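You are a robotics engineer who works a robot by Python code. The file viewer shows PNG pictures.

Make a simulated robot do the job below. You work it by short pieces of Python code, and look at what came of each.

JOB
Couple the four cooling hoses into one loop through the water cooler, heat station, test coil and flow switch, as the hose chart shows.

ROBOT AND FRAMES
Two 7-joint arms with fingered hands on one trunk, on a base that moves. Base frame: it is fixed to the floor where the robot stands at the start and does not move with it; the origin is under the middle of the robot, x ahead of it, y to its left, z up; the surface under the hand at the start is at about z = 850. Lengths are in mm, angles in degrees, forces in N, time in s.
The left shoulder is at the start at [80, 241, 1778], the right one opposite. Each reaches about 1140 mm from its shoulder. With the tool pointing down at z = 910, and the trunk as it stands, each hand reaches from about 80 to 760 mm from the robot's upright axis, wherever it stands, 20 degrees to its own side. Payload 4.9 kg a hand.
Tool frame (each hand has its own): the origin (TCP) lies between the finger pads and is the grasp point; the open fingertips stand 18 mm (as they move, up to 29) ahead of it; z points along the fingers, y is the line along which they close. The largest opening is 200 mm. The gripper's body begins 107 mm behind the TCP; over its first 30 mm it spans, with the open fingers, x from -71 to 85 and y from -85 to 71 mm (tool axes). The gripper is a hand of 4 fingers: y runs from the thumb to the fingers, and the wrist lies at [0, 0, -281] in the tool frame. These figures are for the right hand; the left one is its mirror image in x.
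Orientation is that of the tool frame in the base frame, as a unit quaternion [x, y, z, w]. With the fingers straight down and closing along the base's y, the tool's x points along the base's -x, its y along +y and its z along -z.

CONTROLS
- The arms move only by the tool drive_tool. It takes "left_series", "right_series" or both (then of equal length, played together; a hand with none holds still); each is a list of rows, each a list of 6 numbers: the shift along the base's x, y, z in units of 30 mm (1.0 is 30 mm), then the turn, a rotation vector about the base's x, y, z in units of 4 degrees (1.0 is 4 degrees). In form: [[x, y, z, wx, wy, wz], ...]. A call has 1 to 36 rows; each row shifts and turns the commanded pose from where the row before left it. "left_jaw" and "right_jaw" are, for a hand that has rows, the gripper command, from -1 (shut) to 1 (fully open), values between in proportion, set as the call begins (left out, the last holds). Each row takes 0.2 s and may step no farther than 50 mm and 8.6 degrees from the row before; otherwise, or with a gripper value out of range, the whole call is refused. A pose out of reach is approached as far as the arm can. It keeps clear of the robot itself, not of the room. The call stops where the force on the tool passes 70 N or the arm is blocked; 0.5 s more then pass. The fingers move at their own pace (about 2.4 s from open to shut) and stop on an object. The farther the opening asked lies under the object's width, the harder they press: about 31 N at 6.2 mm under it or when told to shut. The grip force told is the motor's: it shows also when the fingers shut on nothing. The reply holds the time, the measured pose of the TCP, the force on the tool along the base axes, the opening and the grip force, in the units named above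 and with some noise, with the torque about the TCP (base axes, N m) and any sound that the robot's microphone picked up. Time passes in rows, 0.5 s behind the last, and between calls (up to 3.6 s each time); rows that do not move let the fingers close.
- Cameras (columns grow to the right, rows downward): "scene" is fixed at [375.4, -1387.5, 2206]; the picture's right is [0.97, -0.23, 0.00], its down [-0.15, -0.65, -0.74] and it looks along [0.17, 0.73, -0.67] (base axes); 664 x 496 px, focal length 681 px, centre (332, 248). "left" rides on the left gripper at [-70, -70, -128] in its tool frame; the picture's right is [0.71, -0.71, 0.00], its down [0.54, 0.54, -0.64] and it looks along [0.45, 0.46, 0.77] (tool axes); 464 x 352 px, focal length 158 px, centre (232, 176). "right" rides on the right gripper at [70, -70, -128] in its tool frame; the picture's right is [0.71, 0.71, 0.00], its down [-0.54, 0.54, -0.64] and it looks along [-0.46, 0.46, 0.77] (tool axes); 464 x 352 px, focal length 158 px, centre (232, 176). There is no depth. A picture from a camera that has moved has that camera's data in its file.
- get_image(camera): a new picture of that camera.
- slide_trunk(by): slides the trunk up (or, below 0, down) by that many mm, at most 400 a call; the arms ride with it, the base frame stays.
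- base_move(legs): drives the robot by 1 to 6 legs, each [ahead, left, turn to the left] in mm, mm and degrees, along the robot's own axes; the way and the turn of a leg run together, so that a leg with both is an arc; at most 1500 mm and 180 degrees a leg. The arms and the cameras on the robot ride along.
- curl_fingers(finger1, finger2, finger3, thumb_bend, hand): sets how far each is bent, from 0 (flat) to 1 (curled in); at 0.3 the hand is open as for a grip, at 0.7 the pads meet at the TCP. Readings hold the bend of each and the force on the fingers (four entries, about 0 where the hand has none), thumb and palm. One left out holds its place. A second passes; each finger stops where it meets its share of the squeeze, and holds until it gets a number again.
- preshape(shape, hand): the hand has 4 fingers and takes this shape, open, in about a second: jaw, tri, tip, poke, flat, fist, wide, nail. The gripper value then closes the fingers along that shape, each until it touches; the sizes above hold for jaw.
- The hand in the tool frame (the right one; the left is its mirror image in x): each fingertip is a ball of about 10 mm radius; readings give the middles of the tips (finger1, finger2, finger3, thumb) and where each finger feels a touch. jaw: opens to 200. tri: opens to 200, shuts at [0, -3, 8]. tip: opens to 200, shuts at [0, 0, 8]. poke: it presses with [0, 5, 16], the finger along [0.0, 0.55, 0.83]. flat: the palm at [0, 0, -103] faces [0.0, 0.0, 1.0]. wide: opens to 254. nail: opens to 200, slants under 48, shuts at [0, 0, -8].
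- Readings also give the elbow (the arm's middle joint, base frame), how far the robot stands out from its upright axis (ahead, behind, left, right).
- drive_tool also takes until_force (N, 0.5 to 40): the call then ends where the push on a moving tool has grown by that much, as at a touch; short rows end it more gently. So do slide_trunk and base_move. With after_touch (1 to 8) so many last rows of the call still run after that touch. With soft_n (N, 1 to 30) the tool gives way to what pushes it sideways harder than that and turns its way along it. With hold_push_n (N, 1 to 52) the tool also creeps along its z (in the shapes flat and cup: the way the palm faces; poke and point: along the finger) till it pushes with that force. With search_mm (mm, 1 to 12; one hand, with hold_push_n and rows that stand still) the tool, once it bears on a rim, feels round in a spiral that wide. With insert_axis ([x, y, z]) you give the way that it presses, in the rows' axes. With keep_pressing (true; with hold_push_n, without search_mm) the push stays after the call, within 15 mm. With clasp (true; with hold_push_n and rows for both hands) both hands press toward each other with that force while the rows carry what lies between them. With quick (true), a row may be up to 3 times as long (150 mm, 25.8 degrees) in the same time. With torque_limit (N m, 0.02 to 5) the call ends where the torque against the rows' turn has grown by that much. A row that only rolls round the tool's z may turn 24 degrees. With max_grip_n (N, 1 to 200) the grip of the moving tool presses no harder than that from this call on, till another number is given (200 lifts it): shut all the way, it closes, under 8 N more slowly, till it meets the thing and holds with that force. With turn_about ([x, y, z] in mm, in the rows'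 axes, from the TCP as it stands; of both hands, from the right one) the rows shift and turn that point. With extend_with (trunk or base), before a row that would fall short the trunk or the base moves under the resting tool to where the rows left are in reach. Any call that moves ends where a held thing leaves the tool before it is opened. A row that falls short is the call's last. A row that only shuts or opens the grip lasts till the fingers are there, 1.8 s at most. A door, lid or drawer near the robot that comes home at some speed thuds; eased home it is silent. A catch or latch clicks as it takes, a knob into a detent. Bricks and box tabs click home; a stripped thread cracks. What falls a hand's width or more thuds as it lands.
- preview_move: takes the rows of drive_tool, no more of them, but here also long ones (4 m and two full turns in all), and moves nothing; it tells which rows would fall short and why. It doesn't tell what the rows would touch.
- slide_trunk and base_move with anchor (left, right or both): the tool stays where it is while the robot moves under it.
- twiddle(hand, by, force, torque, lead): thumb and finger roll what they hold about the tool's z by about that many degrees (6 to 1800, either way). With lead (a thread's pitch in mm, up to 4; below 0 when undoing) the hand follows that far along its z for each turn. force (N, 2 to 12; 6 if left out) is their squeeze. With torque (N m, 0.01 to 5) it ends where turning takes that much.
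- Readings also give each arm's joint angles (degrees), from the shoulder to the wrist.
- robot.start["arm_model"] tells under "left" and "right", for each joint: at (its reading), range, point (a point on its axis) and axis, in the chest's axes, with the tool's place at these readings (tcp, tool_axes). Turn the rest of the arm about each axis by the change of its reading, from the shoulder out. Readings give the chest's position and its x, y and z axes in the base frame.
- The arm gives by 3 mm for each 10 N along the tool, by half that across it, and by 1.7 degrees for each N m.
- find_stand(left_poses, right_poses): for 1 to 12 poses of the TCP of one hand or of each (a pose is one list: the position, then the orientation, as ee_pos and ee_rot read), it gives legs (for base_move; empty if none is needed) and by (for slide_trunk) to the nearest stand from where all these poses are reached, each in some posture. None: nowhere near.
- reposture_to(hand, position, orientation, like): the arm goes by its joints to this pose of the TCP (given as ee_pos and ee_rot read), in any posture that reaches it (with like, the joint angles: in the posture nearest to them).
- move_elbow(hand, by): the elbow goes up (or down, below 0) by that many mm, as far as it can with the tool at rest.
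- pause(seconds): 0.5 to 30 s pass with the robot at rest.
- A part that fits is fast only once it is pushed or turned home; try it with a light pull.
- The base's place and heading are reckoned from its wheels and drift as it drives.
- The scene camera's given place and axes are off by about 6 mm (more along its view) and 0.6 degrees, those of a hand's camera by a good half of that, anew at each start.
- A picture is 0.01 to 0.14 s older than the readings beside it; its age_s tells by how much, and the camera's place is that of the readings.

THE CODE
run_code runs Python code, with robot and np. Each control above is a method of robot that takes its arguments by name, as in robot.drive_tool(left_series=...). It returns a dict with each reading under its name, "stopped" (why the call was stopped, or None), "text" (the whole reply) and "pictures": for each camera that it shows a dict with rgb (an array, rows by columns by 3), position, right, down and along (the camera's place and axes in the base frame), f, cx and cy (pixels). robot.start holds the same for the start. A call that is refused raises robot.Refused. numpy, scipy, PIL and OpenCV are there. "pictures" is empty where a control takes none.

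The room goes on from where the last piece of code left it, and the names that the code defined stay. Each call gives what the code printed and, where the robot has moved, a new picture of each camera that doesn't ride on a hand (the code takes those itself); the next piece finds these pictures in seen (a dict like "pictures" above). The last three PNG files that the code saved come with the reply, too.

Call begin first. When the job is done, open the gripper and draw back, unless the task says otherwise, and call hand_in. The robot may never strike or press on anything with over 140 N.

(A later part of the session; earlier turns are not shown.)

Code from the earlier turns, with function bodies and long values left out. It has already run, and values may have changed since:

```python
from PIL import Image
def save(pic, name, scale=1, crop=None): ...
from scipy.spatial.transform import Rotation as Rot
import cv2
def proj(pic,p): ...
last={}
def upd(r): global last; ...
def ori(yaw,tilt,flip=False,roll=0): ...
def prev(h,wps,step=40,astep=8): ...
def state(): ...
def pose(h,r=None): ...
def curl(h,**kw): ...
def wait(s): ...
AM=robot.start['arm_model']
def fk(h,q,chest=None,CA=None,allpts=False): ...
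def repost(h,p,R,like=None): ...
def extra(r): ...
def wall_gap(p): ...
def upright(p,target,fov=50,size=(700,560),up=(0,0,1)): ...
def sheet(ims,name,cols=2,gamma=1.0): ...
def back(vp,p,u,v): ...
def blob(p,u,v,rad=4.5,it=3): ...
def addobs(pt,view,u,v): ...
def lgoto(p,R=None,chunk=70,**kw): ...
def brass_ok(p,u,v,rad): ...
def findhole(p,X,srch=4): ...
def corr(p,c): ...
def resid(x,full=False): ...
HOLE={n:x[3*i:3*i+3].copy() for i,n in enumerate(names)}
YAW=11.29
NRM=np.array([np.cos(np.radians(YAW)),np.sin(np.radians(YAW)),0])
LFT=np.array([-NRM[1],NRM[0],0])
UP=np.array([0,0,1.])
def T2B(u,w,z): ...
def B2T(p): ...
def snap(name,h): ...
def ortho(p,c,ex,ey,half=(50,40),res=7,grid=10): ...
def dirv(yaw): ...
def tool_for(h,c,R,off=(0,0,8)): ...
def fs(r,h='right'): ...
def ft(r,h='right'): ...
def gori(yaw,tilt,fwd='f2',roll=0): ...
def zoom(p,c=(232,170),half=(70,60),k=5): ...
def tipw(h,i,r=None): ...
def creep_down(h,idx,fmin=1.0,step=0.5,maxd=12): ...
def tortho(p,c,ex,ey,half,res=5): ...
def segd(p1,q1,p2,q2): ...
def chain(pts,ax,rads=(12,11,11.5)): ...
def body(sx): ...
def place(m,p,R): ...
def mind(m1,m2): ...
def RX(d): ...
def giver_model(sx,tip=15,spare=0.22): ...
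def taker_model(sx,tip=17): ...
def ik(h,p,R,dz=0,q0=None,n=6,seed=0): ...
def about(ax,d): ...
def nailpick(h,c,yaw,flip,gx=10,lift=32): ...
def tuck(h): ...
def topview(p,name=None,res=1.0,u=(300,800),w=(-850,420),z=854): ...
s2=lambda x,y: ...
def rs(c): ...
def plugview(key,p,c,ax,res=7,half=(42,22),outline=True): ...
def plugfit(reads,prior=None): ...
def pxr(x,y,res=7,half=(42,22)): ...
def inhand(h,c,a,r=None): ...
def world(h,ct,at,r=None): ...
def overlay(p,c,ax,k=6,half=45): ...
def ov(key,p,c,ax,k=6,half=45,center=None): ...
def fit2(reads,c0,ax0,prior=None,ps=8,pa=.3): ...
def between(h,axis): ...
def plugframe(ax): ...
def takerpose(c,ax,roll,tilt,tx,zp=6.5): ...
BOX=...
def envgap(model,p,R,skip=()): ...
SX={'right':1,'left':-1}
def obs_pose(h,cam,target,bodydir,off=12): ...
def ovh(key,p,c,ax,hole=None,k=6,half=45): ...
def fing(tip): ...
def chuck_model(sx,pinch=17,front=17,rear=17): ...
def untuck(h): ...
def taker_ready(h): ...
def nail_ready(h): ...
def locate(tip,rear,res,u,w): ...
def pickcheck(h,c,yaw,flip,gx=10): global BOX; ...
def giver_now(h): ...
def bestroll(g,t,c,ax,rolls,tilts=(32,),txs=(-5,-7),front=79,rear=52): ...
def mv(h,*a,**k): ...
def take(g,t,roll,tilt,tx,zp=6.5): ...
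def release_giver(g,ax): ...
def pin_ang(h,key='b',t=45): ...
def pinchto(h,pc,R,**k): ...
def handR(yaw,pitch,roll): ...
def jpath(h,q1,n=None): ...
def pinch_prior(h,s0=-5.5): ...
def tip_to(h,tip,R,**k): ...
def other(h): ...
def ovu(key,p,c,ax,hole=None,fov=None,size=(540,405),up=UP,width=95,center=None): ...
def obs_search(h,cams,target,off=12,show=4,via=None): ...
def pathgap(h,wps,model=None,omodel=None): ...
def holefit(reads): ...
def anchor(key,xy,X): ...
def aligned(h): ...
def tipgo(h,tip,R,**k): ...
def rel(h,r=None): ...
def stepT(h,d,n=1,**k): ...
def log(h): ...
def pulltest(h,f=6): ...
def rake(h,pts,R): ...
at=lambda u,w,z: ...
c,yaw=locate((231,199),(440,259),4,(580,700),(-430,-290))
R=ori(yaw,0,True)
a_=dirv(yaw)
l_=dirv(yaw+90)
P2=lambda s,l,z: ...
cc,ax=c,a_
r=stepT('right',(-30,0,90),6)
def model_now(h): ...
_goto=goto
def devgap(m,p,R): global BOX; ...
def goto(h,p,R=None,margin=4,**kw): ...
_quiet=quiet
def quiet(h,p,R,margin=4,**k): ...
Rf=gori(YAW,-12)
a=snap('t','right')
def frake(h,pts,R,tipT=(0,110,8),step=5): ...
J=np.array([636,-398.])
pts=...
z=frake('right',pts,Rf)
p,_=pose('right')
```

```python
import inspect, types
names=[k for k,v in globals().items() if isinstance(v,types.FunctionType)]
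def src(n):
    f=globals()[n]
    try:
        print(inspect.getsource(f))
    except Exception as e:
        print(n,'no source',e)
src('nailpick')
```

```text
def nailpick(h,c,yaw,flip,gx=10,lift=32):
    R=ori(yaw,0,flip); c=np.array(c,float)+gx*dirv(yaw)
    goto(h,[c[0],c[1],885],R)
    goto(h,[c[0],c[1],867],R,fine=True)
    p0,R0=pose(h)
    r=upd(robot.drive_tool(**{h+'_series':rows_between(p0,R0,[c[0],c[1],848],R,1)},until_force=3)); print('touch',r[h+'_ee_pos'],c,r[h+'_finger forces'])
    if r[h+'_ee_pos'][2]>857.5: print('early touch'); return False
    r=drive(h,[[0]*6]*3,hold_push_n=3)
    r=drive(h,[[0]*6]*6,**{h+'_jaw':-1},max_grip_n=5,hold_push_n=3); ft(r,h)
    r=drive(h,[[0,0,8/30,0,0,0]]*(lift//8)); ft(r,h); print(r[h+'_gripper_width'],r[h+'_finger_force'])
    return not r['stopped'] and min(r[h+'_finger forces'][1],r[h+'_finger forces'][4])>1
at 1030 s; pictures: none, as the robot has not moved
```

```python
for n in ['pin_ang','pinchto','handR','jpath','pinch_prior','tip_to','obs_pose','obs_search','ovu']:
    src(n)
S=snap('sc','scene') if False else None
```

```text
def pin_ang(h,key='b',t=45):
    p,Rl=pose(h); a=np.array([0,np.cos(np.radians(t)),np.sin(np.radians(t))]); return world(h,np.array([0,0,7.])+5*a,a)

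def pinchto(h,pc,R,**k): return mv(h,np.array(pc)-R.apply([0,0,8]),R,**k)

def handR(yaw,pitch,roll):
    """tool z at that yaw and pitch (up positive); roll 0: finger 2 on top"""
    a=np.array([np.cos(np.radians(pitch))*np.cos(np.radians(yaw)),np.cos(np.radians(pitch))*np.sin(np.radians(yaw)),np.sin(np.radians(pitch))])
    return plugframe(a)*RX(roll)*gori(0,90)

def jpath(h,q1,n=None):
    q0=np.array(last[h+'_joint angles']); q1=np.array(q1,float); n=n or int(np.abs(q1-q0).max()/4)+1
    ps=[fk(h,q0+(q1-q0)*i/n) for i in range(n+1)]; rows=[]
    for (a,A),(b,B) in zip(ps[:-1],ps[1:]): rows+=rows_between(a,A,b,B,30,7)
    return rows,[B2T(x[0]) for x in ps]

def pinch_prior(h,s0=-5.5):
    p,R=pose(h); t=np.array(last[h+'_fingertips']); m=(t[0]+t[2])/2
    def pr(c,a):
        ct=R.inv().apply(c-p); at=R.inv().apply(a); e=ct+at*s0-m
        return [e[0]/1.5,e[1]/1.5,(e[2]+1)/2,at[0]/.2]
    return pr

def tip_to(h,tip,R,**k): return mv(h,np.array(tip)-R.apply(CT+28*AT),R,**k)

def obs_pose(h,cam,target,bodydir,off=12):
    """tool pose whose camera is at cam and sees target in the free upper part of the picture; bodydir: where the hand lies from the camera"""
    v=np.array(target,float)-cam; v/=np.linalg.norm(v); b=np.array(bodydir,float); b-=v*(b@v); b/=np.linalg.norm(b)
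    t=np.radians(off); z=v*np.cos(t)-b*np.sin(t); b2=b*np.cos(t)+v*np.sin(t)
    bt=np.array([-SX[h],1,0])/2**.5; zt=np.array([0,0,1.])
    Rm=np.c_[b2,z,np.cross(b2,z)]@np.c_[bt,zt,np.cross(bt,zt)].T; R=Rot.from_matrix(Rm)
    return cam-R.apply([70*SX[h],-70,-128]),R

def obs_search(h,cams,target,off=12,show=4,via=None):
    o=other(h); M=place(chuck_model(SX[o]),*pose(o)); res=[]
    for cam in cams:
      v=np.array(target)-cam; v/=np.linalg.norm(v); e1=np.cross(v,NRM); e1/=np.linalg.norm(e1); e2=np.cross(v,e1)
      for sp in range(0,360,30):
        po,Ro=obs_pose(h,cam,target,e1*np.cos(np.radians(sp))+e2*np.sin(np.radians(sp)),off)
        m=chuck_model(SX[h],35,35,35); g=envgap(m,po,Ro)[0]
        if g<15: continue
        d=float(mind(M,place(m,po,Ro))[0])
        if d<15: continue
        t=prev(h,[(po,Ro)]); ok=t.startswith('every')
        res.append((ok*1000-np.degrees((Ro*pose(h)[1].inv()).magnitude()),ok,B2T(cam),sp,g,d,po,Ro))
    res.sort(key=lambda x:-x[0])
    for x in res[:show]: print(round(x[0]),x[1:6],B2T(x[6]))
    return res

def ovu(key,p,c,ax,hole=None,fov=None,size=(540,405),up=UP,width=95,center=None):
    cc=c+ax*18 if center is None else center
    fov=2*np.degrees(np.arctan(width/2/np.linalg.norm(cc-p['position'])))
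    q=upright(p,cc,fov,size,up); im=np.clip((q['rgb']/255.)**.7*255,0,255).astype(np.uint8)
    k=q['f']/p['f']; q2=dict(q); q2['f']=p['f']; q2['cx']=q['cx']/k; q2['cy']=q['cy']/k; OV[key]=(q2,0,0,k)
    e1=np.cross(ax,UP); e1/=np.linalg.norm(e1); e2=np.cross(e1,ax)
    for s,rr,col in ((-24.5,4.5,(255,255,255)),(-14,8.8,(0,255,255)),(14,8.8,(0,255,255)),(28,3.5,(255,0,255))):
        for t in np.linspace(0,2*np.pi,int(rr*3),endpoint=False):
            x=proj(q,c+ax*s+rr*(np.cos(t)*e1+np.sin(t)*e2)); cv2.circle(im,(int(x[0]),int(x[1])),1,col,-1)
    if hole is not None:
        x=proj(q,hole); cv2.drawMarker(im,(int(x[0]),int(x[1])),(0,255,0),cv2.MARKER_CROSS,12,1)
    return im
at 1030 s; pictures: none, as the robot has not moved
```

```python
p,R=pose('right'); print(B2T(p), last['right_joint angles'])
r=goto('right',T2B(500,-480,1010),R)
pr=snap('r','right'); ps=snap('s','scene')
topview(ps,'a.png',res=1.0)
topview(pr,'b.png',res=2.5,u=(380,760),w=(-620,-220),z=857.4)
save(pr,'c.png',2)
```

```text
[ 545.35 -479.14  969.3 ] [58.8, 64.9, -113.6, 88.8, 71.1, -77.8, 37.4]
at 1031 s; pictures: scene, a.png, b.png, c.png
```

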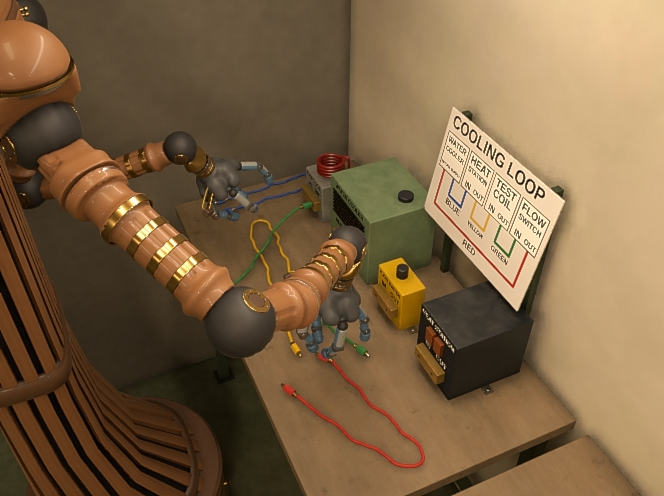

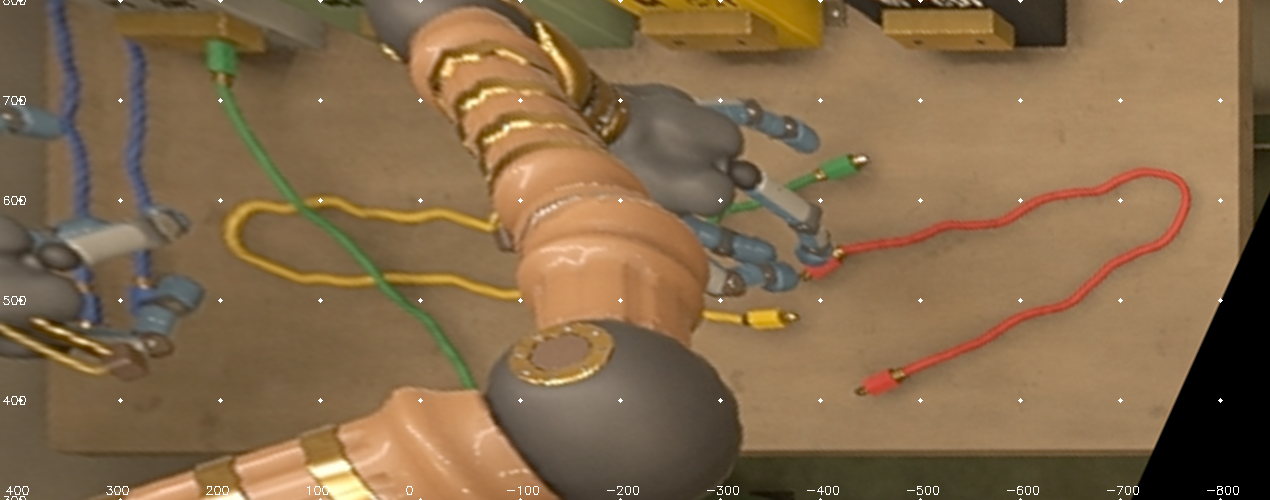

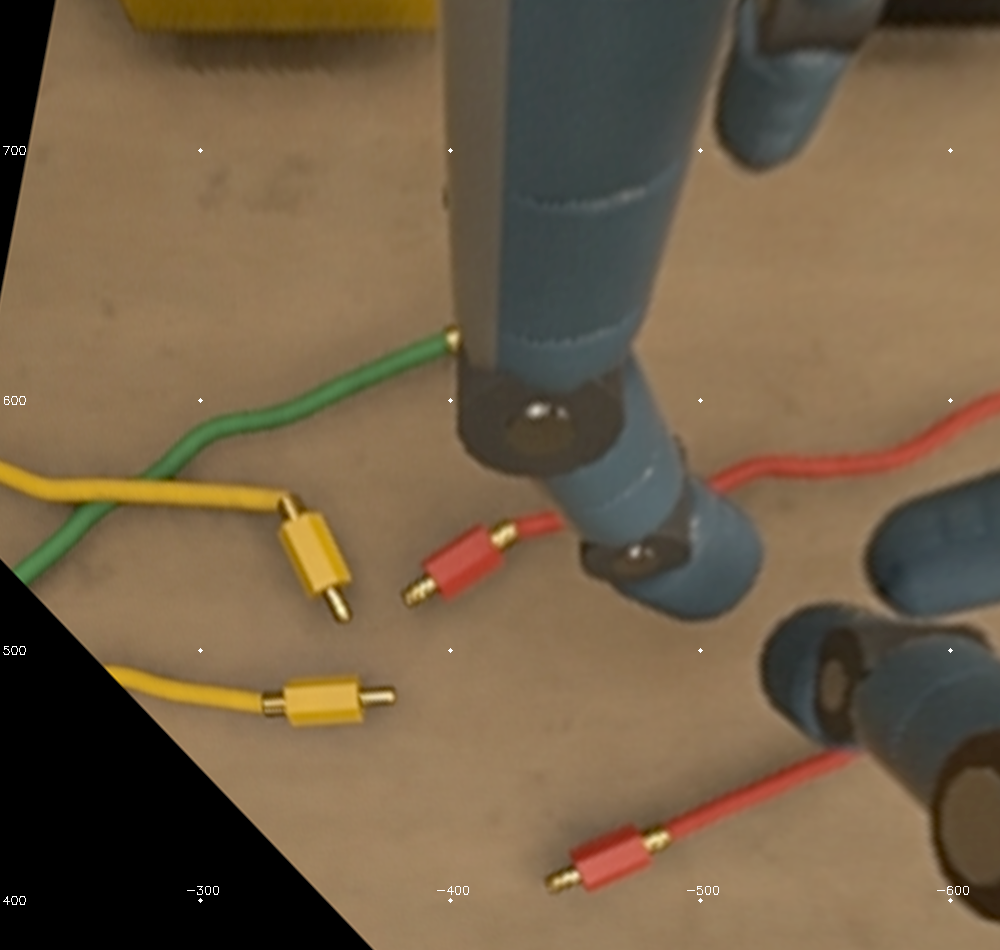

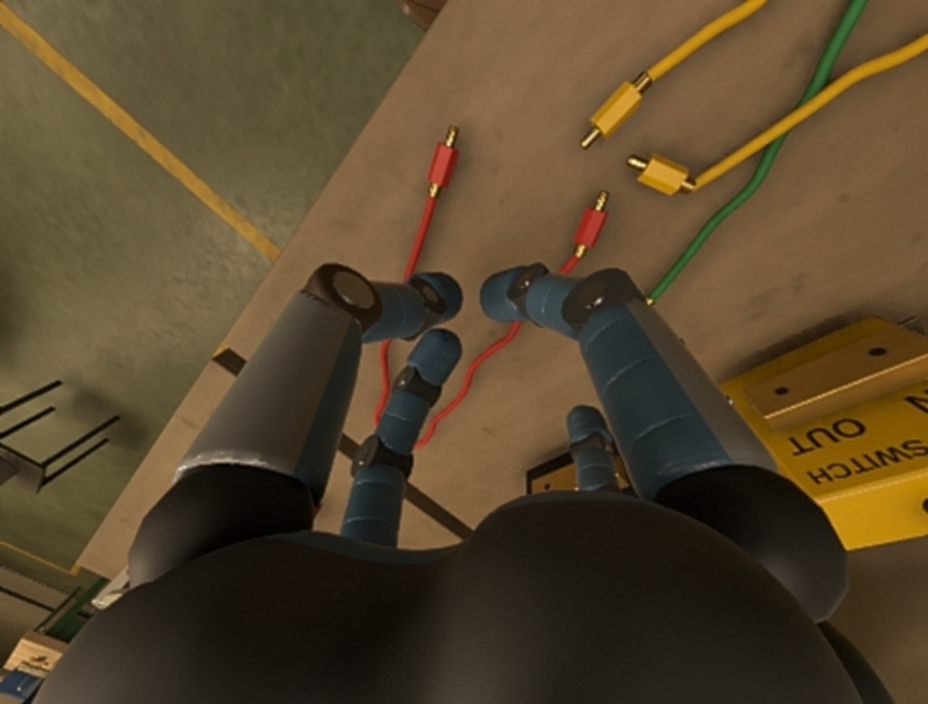

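```python
import linecache
fn=inspect.getsourcefile(nailpick) or nailpick.__code__.co_filename
print(fn, frake.__code__.co_filename, take.__code__.co_filename, pulltest.__code__.co_filename)
```

```text
code44 code102 code71 code91
at 1031 s; pictures: none, as the robot has not moved
```

```python
def showcode(i,maxl=60):
    L=linecache.getlines('code%d'%i); out=[]; skip=False
    for l in L:
        if l.startswith('def '): skip=True; out.append(l); continue
        if skip and l.startswith((' ','\t')): continue
        skip=False; out.append(l)
    print('#### ',i); print(''.join(out[:maxl]))
for i in range(32,47): showcode(i)
```

```text
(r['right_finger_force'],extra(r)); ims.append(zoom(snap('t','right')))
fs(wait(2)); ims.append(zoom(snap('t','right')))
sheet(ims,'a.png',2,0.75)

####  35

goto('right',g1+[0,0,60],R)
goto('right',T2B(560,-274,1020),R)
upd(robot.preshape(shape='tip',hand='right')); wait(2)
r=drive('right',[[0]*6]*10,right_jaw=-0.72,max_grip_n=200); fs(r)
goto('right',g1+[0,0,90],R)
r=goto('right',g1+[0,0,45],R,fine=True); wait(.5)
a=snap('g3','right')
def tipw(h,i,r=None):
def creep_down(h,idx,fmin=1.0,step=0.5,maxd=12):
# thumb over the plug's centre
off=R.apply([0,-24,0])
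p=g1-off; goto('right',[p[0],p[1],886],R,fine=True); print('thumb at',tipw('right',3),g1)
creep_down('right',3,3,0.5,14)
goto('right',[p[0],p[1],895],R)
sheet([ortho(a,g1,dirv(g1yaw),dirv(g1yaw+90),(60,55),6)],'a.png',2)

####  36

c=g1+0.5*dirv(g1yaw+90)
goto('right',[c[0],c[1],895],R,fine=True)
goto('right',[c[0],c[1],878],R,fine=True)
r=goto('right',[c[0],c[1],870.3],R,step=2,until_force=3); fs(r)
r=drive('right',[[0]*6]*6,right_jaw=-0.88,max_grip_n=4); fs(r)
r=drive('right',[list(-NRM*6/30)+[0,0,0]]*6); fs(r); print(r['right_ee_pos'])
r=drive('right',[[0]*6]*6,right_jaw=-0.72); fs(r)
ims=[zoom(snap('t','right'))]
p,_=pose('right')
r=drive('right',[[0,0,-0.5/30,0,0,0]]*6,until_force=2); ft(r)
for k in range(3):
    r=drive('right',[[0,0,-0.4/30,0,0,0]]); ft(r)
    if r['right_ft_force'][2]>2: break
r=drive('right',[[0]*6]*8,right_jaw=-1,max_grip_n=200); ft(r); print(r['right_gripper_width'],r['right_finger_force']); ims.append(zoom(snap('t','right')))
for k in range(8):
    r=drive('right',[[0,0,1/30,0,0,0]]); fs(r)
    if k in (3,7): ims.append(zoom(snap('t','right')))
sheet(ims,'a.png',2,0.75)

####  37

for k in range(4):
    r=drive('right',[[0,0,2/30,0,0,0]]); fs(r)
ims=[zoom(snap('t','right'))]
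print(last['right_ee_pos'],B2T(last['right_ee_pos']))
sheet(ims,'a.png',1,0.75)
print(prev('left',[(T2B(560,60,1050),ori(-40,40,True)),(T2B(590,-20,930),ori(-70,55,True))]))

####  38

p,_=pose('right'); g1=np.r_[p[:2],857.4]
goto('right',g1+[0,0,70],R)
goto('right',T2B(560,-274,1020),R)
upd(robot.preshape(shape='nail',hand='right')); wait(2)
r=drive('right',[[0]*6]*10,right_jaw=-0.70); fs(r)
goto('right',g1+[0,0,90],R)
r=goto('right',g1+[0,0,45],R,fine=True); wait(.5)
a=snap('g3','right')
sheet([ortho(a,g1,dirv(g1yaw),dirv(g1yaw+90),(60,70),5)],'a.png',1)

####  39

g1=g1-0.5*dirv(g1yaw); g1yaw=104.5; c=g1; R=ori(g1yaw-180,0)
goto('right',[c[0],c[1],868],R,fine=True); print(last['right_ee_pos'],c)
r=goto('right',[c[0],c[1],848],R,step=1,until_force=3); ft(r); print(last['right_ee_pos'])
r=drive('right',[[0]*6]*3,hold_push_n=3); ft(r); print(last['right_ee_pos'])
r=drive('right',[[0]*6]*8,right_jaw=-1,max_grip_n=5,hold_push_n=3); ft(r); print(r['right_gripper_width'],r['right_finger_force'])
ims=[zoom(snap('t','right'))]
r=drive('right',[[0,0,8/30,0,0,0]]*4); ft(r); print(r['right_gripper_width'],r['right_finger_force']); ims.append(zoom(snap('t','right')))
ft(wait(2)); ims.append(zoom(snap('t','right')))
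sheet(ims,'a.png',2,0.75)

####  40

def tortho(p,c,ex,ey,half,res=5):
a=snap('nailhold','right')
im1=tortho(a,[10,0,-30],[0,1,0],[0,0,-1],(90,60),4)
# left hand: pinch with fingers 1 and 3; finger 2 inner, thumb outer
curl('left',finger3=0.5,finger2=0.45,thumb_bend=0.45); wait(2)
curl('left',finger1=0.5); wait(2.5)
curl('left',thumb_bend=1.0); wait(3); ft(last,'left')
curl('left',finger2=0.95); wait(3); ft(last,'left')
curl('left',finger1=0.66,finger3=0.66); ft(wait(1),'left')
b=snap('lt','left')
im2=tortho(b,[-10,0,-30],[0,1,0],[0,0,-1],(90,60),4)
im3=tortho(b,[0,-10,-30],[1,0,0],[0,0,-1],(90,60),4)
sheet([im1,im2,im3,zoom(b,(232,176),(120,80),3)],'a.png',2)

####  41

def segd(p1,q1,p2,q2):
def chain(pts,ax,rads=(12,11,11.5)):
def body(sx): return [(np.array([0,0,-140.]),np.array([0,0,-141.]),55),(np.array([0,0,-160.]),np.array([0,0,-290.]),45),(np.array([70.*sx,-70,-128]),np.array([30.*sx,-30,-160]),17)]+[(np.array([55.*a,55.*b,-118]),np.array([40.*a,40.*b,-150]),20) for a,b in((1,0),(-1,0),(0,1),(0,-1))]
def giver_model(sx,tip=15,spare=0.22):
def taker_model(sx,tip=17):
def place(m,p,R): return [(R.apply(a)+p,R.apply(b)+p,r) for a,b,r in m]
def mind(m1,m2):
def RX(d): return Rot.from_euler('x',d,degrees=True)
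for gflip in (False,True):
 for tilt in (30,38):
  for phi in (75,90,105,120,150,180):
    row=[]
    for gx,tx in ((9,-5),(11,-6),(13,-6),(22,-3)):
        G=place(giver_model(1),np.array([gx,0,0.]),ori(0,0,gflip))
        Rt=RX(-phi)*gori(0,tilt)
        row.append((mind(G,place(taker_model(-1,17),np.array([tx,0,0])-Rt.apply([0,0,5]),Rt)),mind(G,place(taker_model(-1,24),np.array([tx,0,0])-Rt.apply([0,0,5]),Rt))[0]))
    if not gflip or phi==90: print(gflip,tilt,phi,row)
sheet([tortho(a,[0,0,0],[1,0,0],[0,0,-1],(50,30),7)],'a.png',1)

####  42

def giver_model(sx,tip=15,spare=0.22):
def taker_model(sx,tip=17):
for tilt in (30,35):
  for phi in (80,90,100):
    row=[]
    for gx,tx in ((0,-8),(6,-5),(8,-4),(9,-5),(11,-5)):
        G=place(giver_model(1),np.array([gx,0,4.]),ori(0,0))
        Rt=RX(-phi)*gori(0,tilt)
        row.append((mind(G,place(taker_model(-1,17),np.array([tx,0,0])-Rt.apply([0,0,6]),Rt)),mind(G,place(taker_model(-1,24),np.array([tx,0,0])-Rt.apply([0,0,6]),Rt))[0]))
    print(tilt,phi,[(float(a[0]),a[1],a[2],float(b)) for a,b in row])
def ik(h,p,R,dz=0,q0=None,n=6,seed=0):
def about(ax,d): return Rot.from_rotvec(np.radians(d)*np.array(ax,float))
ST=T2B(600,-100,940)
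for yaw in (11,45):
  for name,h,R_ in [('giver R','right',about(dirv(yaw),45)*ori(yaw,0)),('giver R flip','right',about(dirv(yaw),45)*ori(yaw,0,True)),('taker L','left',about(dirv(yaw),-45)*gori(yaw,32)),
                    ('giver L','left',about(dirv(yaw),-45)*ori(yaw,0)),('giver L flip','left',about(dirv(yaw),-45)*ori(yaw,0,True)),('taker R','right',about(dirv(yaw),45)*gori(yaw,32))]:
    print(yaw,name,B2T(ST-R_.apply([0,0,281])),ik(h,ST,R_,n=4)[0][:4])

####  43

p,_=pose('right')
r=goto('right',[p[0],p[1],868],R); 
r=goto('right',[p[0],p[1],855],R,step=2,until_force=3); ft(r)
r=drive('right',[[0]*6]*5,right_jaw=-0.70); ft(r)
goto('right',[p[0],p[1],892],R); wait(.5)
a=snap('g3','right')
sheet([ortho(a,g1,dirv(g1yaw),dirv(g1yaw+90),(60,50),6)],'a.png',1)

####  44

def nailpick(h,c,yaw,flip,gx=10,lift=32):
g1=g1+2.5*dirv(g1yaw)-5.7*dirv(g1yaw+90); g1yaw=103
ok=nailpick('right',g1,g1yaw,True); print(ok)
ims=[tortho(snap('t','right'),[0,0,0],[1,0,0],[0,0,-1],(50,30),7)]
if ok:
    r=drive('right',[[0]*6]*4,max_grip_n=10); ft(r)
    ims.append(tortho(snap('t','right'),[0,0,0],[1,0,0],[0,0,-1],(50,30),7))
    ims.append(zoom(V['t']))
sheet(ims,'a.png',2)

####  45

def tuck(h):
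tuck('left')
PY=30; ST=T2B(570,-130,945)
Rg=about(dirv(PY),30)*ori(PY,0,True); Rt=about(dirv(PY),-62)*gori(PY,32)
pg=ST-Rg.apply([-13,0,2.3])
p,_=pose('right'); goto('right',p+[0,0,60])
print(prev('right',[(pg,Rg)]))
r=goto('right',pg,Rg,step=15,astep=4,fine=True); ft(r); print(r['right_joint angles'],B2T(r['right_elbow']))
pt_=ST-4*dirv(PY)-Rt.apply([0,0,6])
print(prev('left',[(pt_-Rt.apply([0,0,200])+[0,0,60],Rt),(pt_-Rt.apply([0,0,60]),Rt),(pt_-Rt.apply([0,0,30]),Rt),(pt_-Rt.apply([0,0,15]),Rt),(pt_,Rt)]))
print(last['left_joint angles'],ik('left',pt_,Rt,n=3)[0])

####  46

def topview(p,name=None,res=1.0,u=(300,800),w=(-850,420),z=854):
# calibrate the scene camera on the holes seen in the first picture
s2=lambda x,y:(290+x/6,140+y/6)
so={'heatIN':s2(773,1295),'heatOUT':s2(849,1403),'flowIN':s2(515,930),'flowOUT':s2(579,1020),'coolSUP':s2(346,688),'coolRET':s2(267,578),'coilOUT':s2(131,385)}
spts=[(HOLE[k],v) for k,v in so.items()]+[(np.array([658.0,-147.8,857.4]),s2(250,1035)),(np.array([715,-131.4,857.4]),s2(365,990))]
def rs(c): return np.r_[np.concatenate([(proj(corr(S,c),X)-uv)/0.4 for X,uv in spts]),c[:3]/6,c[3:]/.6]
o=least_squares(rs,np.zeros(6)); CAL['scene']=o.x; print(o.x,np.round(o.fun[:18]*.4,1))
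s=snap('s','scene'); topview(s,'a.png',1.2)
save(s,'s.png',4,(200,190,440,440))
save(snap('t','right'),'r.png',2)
at 1031 s; pictures: none, as the robot has not moved
```

```python
for i in range(68,96): showcode(i)
```

```text
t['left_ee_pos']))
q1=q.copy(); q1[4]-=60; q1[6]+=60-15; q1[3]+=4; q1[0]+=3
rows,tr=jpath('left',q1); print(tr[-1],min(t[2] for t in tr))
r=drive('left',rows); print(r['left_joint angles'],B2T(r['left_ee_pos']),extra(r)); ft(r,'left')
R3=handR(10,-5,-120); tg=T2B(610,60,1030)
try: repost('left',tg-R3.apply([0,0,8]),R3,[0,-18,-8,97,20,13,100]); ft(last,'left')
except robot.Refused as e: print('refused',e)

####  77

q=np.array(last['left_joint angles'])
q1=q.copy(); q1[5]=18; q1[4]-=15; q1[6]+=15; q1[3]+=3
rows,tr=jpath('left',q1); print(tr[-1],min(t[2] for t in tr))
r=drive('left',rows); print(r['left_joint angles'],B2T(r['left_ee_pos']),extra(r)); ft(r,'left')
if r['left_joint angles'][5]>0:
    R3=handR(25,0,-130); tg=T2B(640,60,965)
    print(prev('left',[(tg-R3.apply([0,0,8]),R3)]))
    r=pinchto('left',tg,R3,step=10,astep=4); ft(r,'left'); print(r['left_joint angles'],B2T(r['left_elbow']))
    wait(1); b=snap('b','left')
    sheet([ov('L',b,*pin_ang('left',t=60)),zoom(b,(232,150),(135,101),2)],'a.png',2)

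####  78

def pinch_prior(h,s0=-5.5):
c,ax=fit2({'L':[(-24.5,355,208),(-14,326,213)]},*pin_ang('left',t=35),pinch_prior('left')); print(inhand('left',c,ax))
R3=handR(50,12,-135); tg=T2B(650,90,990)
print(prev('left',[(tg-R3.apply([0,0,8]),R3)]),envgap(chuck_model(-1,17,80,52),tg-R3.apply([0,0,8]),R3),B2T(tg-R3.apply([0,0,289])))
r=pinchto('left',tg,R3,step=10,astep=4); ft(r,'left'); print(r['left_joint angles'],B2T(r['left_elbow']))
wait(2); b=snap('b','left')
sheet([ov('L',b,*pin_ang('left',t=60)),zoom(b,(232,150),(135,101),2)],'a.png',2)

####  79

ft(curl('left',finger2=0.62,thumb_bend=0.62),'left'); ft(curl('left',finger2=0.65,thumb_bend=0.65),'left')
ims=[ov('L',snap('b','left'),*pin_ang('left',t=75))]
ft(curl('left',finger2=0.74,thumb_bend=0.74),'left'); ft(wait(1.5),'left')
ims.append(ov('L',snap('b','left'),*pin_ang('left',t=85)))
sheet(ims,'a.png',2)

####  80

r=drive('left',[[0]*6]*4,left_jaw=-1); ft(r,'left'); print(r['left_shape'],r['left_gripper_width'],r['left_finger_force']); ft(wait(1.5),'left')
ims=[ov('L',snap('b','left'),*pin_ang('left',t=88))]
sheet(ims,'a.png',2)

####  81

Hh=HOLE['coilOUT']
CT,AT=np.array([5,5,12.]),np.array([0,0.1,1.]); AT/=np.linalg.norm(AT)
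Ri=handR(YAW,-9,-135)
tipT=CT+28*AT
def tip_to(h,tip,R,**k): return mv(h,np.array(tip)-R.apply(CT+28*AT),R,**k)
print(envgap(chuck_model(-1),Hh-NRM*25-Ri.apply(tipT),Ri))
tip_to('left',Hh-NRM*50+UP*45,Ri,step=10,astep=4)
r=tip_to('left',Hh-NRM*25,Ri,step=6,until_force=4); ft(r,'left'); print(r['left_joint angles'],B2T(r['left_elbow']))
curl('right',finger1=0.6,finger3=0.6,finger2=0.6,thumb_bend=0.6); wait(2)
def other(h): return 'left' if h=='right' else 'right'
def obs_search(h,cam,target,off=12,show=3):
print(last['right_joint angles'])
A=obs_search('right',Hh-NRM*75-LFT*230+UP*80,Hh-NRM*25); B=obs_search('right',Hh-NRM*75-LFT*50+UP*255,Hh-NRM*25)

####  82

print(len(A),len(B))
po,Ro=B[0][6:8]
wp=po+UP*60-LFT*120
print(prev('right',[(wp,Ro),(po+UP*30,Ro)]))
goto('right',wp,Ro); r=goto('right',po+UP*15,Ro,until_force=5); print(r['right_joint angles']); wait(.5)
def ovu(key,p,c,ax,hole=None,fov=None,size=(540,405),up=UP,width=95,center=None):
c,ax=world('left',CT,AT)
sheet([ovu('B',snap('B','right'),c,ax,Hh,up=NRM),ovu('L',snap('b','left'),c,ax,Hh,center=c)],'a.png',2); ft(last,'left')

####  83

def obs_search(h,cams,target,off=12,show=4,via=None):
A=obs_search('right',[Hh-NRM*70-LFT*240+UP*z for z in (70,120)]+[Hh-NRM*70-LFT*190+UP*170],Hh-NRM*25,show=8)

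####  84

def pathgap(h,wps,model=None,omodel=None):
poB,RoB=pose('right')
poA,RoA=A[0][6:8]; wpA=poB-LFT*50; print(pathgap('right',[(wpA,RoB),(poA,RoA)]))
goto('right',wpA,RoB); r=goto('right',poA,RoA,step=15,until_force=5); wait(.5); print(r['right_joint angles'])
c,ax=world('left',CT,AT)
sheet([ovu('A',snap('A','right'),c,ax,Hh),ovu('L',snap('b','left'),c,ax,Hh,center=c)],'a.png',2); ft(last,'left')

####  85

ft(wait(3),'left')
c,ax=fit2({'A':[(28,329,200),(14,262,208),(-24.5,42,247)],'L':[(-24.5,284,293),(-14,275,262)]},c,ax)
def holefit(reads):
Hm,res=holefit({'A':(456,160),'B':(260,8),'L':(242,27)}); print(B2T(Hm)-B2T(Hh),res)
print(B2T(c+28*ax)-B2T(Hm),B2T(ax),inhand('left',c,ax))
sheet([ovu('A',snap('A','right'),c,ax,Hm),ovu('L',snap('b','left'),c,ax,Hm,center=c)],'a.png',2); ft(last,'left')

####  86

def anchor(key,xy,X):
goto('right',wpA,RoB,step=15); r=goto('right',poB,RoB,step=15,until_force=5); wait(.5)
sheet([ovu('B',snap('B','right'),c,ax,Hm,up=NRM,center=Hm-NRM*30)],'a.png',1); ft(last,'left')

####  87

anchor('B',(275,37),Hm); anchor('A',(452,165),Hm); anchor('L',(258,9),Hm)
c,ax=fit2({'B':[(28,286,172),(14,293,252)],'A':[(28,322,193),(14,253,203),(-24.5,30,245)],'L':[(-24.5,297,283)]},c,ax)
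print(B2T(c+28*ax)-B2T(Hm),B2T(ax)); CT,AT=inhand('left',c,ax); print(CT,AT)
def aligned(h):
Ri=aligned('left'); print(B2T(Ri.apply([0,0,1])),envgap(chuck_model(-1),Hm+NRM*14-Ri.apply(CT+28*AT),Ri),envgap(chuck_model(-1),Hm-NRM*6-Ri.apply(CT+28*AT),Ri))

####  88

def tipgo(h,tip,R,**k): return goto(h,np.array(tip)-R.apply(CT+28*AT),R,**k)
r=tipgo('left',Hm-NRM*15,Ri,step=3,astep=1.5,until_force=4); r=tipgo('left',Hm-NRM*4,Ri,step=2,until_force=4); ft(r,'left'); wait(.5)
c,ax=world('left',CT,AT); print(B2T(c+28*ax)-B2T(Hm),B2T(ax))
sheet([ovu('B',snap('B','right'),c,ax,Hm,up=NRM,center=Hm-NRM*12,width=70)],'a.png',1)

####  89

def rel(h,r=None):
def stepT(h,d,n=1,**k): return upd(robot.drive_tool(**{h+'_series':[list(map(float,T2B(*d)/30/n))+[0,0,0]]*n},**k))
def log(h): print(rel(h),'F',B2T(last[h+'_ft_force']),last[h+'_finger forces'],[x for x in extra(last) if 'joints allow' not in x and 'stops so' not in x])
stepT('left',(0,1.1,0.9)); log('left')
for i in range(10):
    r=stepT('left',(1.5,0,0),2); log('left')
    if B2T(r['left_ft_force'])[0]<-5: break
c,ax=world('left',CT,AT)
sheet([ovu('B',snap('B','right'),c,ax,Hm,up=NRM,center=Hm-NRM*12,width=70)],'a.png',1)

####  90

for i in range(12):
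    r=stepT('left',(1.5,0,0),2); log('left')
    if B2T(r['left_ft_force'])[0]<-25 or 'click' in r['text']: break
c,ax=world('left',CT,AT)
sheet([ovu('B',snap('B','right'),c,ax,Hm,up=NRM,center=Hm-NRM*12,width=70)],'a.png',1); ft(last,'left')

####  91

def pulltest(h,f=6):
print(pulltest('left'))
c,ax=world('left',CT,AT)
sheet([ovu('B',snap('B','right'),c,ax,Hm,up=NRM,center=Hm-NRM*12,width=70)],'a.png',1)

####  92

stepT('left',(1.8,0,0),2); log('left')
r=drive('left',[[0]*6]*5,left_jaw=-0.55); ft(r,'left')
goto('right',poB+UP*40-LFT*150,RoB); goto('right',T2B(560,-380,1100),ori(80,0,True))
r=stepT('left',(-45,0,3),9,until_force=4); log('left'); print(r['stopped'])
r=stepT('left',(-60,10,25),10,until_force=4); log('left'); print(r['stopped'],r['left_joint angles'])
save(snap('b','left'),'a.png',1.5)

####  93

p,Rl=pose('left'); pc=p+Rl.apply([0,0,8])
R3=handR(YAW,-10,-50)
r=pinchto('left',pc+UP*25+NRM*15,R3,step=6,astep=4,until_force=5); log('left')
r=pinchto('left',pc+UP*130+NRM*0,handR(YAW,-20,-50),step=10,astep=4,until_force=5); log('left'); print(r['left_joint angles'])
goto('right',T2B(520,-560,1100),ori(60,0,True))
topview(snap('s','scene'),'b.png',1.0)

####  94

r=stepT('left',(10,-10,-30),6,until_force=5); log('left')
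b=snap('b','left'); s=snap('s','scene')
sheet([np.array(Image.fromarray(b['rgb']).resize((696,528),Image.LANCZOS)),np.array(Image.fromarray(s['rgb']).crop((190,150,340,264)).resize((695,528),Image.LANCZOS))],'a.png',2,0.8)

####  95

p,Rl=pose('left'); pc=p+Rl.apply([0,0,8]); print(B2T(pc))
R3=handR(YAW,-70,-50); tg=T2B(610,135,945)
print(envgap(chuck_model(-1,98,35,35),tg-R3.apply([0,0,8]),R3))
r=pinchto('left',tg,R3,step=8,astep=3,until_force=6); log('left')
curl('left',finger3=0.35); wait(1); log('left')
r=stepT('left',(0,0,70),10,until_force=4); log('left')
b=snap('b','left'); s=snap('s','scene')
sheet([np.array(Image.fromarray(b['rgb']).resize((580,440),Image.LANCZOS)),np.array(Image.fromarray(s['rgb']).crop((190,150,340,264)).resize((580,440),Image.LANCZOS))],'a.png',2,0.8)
at 1031 s; pictures: none, as the robot has not moved
```

```python
for i in range(56,76): showcode(i)
```

```text
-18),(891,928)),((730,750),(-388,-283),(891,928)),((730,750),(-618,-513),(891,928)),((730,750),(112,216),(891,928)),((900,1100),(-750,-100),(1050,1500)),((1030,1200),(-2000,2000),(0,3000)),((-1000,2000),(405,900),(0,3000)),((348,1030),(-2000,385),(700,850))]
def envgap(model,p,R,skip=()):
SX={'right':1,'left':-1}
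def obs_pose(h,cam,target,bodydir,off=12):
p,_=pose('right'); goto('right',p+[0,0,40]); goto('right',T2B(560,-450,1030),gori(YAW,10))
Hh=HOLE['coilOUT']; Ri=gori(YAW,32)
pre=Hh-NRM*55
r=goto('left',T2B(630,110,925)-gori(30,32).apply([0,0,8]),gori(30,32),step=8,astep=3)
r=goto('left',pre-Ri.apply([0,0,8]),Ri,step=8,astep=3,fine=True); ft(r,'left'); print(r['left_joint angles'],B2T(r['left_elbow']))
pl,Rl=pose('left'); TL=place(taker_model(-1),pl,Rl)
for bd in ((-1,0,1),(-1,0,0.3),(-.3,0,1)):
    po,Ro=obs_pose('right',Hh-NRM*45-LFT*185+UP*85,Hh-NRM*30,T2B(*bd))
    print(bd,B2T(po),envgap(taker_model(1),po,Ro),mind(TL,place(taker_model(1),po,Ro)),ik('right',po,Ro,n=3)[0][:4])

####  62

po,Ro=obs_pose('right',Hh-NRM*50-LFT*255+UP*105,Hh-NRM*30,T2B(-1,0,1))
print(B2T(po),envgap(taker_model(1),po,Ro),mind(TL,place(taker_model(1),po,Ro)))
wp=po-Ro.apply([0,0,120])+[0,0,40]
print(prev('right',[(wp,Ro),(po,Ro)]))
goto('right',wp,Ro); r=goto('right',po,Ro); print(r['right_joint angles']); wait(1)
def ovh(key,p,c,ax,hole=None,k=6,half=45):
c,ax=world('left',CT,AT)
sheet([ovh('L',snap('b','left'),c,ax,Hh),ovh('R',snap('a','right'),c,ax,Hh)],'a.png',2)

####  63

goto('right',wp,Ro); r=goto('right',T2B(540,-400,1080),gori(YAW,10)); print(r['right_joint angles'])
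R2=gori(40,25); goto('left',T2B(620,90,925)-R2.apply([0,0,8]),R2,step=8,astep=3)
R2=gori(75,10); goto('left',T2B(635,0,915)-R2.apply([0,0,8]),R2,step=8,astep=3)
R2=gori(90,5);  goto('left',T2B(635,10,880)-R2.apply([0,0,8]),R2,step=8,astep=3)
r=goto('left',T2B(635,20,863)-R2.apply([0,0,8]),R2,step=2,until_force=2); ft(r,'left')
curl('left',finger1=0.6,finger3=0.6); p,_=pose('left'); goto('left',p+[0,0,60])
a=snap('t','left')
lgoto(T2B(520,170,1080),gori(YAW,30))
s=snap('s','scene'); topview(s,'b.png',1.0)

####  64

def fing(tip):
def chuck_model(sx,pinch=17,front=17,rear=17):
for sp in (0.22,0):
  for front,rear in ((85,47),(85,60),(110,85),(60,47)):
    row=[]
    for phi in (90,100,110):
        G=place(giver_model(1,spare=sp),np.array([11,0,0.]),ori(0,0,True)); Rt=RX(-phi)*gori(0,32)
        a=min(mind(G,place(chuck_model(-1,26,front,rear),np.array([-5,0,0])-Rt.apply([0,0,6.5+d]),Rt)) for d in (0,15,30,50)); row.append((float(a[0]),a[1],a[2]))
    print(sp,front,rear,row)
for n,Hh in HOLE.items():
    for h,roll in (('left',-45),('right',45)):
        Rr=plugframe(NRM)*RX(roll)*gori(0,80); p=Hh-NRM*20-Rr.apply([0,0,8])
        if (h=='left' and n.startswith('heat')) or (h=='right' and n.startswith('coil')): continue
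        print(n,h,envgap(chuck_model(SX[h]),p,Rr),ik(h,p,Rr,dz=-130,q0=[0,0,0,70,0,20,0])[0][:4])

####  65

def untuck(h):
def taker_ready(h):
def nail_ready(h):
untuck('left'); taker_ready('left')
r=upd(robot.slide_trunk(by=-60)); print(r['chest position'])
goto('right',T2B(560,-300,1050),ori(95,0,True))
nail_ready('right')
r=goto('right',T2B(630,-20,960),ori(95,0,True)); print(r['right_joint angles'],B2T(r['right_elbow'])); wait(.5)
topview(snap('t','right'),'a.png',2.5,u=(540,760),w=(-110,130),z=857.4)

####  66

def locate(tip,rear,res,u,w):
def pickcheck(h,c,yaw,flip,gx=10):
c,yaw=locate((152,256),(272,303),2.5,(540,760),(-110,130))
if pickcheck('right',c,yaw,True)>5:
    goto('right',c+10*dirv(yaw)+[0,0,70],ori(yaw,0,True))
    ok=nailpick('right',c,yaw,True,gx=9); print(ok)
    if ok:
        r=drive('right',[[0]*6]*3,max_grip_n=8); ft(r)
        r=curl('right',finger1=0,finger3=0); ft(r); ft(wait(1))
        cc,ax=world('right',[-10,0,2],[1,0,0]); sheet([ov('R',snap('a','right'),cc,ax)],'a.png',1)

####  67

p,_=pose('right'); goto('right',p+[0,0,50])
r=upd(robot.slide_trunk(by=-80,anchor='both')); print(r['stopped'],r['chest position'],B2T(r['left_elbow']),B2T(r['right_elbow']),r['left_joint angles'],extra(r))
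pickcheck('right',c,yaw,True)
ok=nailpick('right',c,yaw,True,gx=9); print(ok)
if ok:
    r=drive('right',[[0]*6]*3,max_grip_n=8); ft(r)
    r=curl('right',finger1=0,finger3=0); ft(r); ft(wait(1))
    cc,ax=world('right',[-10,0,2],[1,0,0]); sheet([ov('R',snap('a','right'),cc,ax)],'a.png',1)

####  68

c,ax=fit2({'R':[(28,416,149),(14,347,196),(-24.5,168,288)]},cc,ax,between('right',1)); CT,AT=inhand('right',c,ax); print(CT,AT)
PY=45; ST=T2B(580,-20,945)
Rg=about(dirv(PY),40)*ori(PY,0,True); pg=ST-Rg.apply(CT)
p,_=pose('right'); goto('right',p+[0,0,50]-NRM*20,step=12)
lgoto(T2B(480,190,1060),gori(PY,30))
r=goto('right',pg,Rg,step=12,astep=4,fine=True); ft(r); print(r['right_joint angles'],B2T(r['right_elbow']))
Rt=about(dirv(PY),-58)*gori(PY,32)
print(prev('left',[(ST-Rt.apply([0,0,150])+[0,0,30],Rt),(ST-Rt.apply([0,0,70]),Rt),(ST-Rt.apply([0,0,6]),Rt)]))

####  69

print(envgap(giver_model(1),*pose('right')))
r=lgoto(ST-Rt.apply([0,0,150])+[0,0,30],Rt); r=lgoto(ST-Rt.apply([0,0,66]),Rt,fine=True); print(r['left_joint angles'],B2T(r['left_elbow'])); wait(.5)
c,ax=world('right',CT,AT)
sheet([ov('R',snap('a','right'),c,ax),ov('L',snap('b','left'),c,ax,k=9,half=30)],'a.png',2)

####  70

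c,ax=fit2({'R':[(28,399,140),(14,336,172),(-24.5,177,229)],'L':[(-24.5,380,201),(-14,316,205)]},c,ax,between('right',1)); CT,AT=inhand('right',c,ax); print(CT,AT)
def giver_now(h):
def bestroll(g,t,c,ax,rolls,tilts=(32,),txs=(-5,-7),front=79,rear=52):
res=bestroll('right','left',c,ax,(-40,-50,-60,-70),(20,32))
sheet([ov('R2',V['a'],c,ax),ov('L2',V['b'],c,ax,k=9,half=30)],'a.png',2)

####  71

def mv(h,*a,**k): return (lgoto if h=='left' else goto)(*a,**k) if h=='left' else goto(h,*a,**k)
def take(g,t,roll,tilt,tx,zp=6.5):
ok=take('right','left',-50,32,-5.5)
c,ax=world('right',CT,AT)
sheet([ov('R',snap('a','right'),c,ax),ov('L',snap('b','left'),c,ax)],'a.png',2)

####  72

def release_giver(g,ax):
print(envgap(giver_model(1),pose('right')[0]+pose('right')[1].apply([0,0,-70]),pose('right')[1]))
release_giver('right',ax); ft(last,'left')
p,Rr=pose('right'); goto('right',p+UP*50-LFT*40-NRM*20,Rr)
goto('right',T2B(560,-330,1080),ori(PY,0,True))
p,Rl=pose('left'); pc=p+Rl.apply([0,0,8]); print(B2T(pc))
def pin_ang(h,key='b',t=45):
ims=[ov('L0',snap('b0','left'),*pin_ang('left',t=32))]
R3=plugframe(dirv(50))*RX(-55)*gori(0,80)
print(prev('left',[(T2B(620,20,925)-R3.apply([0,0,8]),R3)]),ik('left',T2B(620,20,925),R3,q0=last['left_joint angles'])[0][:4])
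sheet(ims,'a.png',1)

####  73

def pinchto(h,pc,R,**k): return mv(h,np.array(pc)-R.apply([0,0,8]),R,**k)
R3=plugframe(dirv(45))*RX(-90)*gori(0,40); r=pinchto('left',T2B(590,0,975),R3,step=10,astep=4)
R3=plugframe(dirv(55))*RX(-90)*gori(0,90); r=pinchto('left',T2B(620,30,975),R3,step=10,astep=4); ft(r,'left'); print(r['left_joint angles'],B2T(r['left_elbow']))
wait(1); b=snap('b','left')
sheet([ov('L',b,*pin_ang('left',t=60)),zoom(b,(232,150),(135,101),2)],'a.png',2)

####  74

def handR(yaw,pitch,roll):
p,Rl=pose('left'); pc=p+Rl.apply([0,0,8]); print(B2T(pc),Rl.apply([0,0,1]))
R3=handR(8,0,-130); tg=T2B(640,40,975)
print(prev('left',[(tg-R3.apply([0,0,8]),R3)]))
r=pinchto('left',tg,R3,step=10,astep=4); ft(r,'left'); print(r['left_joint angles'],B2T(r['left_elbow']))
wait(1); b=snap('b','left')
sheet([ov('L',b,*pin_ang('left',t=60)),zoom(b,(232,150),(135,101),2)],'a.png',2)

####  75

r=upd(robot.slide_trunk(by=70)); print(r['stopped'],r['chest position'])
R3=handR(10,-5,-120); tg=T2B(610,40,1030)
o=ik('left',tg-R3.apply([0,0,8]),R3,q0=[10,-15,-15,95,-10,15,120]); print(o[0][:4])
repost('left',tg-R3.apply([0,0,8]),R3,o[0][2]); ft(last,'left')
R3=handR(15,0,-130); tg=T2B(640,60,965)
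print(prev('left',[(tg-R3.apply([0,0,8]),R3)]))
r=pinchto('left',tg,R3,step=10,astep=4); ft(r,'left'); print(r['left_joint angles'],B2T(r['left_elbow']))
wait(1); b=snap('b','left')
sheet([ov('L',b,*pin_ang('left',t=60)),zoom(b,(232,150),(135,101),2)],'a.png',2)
at 1031 s; pictures: none, as the robot has not moved
```

```python
print(last['chest position'],AM['left']['range'],AM['right']['range'])
def ikb(h,p,R,dw=0,dz=0,q0=None,n=4):
    o=ik(h,np.array(p)-LFT*dw,R,dz=dz,q0=q0,n=n)[0]; return o[:4]
QL=[0,-18,-8,97,20,13,40]
g2=T2B(633,-424,855)
for dw in (-250,-330):
  for dz in (-60,0):
    print('--',dw,dz)
    for fl in (True,False): print(' pick',fl,ikb('right',g2,ori(YAW-83,0,fl),dw,dz))
    for PY in (-10,15):
        ST=T2B(570,-370,945)
        print(' ho',PY,ikb('right',ST,about(dirv(PY),40)*ori(PY,0,True),dw,dz),ikb('left',ST,about(dirv(PY),-50)*gori(PY,40),dw,dz))
    print(' ins',ikb('left',HOLE['flowIN']-NRM*25,handR(YAW,-9,-45),dw,dz,QL))
print(envgap(chuck_model(-1),HOLE['flowIN']-NRM*22,handR(YAW,-9,-45)))
```

```text
[4.0, -130.3, 1621.5] [[-107.0, 107.0], [-66.0, 124.0], [-147.0, 147.0], [2.0, 147.0], [-164.0, 164.0], [-115.0, 115.0], [-172.0, 172.0]] [[-107.0, 107.0], [-66.0, 124.0], [-147.0, 147.0], [2.0, 147.0], [-164.0, 164.0], [-115.0, 115.0], [-172.0, 172.0]]
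-- -250 -60
 pick True (0.0, 40.0, array([  21.,   59., -107.,   71., -116.,   66.,   53.]), array([ 414., -475., 1320.]))
 pick False (0.0, 37.0, array([-62.,  46.,  89.,  71., -47., -78., -21.]), array([ 240., -110., 1251.]))
 ho -10 (0.0, 35.0, array([-20.,   1.,   9., 101.,  33., -80., 122.]), array([  99., -362., 1115.])) (0.0, 50.0, array([-37.,  -7.,  32.,  97.,  60., -63., -10.]), array([  50.,  140., 1115.]))
 ho 15 (0.1, 49.0, array([  49.,   37.,  -92.,   89., -109.,   66.,  -61.]), array([ 255., -552., 1204.])) (0.0, 41.0, array([-18., -15.,   4., 106.,  36., -38.,  20.]), array([ -20.,  138., 1120.]))
 ins (0.0, 64.0, array([ 18.,  -2., -39.,  75.,  71.,  23., -22.]), array([  74.,   89., 1114.]))
-- -250 0
 pick True (0.0, 42.0, array([  17.,   54., -105.,   60., -118.,   62.,   48.]), array([ 400., -443., 1349.]))
 pick False (0.0, 36.0, array([-52.,  32.,  60.,  60., -28., -79.,  -6.]), array([ 235., -199., 1251.]))
 ho -10 (0.0, 42.0, array([-22.,   1.,  11.,  93.,  35., -73., 117.]), array([  97., -363., 1175.])) (0.0, 55.0, array([-33.,  -6.,  28.,  88.,  63., -60., -19.]), array([  58.,  130., 1174.]))
 ho 15 (0.1, 38.0, array([ 41.,  19., -66.,  81.,  56., -77., 105.]), array([ 199., -453., 1205.])) (0.0, 50.0, array([-17., -14.,   3.,  97.,  44., -32.,  11.]), array([ -12.,  132., 1179.]))
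 ins (0.0, 59.0, array([-14.,   2., -10.,  61.,  57.,  29.,  -4.]), array([ 110.,   87., 1178.]))
-- -330 -60
 pick True (0.0, 43.0, array([  10.,   59., -104.,   64., -114.,   65.,   55.]), array([ 429., -403., 1322.]))
 pick False (0.0, 27.0, array([-50.,  31.,  42.,  64., -20., -88.,   6.]), array([ 235., -197., 1192.]))
 ho -10 (0.0, 39.0, array([-39.,   4.,  19.,  98.,  29., -76., 129.]), array([ 114., -340., 1118.])) (0.0, 45.0, array([-44.,  -8.,  47.,  97.,  64., -70., -15.]), array([  49.,  157., 1116.]))
 ho 15 (0.0, 51.0, array([  38.,   44.,  -96.,   86., -106.,   55.,  -52.]), array([ 316., -530., 1235.])) (0.0, 40.0, array([-15., -17.,  12., 107.,  48., -44.,   8.]), array([ -33.,  143., 1123.]))
 ins (0.0, 60.0, array([ 19.,  -6., -27.,  78.,  47.,  12.,  -3.]), array([  51.,   89., 1114.]))
-- -330 0
 pick True (0.0, 45.0, array([   5.,   54., -102.,   52., -114.,   61.,   50.]), array([ 410., -368., 1353.]))
 pick False (0.0, 39.0, array([-52.,  35.,  56.,  52., -30., -76.,   2.]), array([ 250., -176., 1271.]))
 ho -10 (0.0, 47.0, array([-38.,   4.,  19.,  90.,  31., -68., 125.]), array([ 112., -341., 1177.])) (0.0, 47.0, array([-39.,  -6.,  44.,  87.,  65., -68., -24.]), array([  59.,  142., 1175.]))
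 ho 15 (0.0, 43.0, array([ 27.,  20., -60.,  78.,  54., -72., 111.]), array([ 222., -420., 1209.])) (0.0, 50.0, array([-17., -16.,  13.,  97.,  55., -38.,  -1.]), array([ -23.,  144., 1181.]))
 ins (0.0, 63.0, array([  4.,  -1., -16.,  65.,  36.,  21.,  13.]), array([  85.,  100., 1175.]))
(1.4, 5, 5)
at 1031 s; pictures: none, as the robot has not moved
```

```python
goto('right',T2B(540,-400,1040),ori(YAW-83,0,False))
r=upd(robot.base_move(legs=[[0,-280,0]])); print(r['stopped'],r['chest position'],B2T(r['chest position']),[l for l in r['text'].split('\n') if l.startswith(('robot x','stands'))])
print(B2T(r['left_ee_pos']),B2T(r['right_ee_pos']))
nail_ready('right')
Rp=ori(YAW-83,0,False)
print(prev('right',[(T2B(620,-425,960),Rp),(T2B(633,-430,856),Rp),(T2B(600,-400,945),Rp),(T2B(570,-380,945),about(dirv(0),40)*ori(0,0,False))]))
```

```text
None [56.4, -405.8, 1621.1] [ -24.14 -408.99 1621.1 ] ['robot x, y, heading: [48.8, -404.6, 10.5]', 'stands out: [689.0, 300.0, 360.0, 663.0]']
[ 497.83 -242.15 1060.3 ] [ 536.73 -682.18 1040.2 ]
  bend [0.0, 0.7, 0.0, 0.59] f2 [-0.1, 24.5, -8.2] th [0.2, -26.2, -8.4] F [0.0, 0.0, 0.0, 0.0, 0.0, 0.1] w 30.8 ft [0.3, 0.4, -0.3] z 1041.4
every row is in reach
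right fingertips at the last pose, as now bent (base frame): [[488.0, -269.0, 953.0], [633.0, -248.0, 966.0], [778.0, -269.0, 953.0], [633.0, -286.0, 934.0]]
at 1044 s; pictures: scene
```

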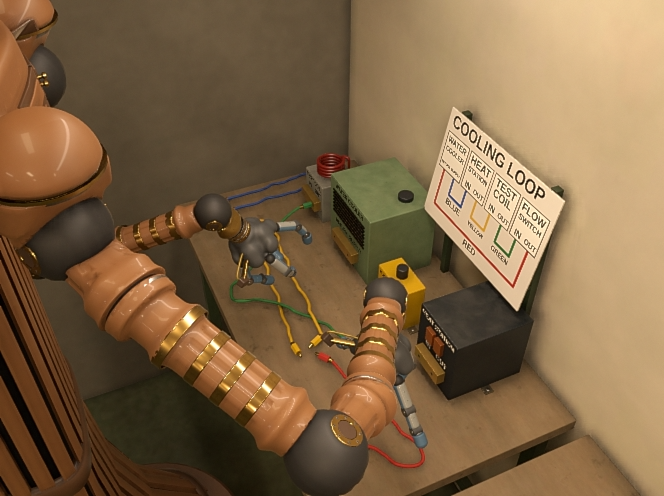

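```python
r=goto('right',T2B(600,-430,960),Rp); wait(.5); print(r['right_joint angles'],B2T(r['right_elbow']))
a=snap('t','right')
topview(a,'a.png',2.5,u=(460,740),w=(-620,-240),z=857.4)
for n in ('flowIN','flowOUT'):
    print(n,proj(a,HOLE[n]))
def holeview(p,names,name=None,half=(60,30),res=6):
    c=np.mean([HOLE[n] for n in names],0); im=ortho(p,c,-LFT,UP,half,res,grid=0).copy()
    for n in names:
        d=HOLE[n]-c; cv2.drawMarker(im,(int((half[0]-d@LFT)*res),int((half[1]-d[2])*res)),(0,255,0),cv2.MARKER_CROSS,14,1)
    if name: Image.fromarray(im).save(name)
    return im
holeview(a,['flowIN','flowOUT'],'b.png')
```

```text
[25.4, 56.6, -102.7, 83.0, 57.1, -75.6, 58.0] [ 398.72 -771.79 1367.5 ]
flowIN [367.99 160.66]
flowOUT [322.87 180.83]
at 1047 s; pictures: scene, a.png, b.png
```

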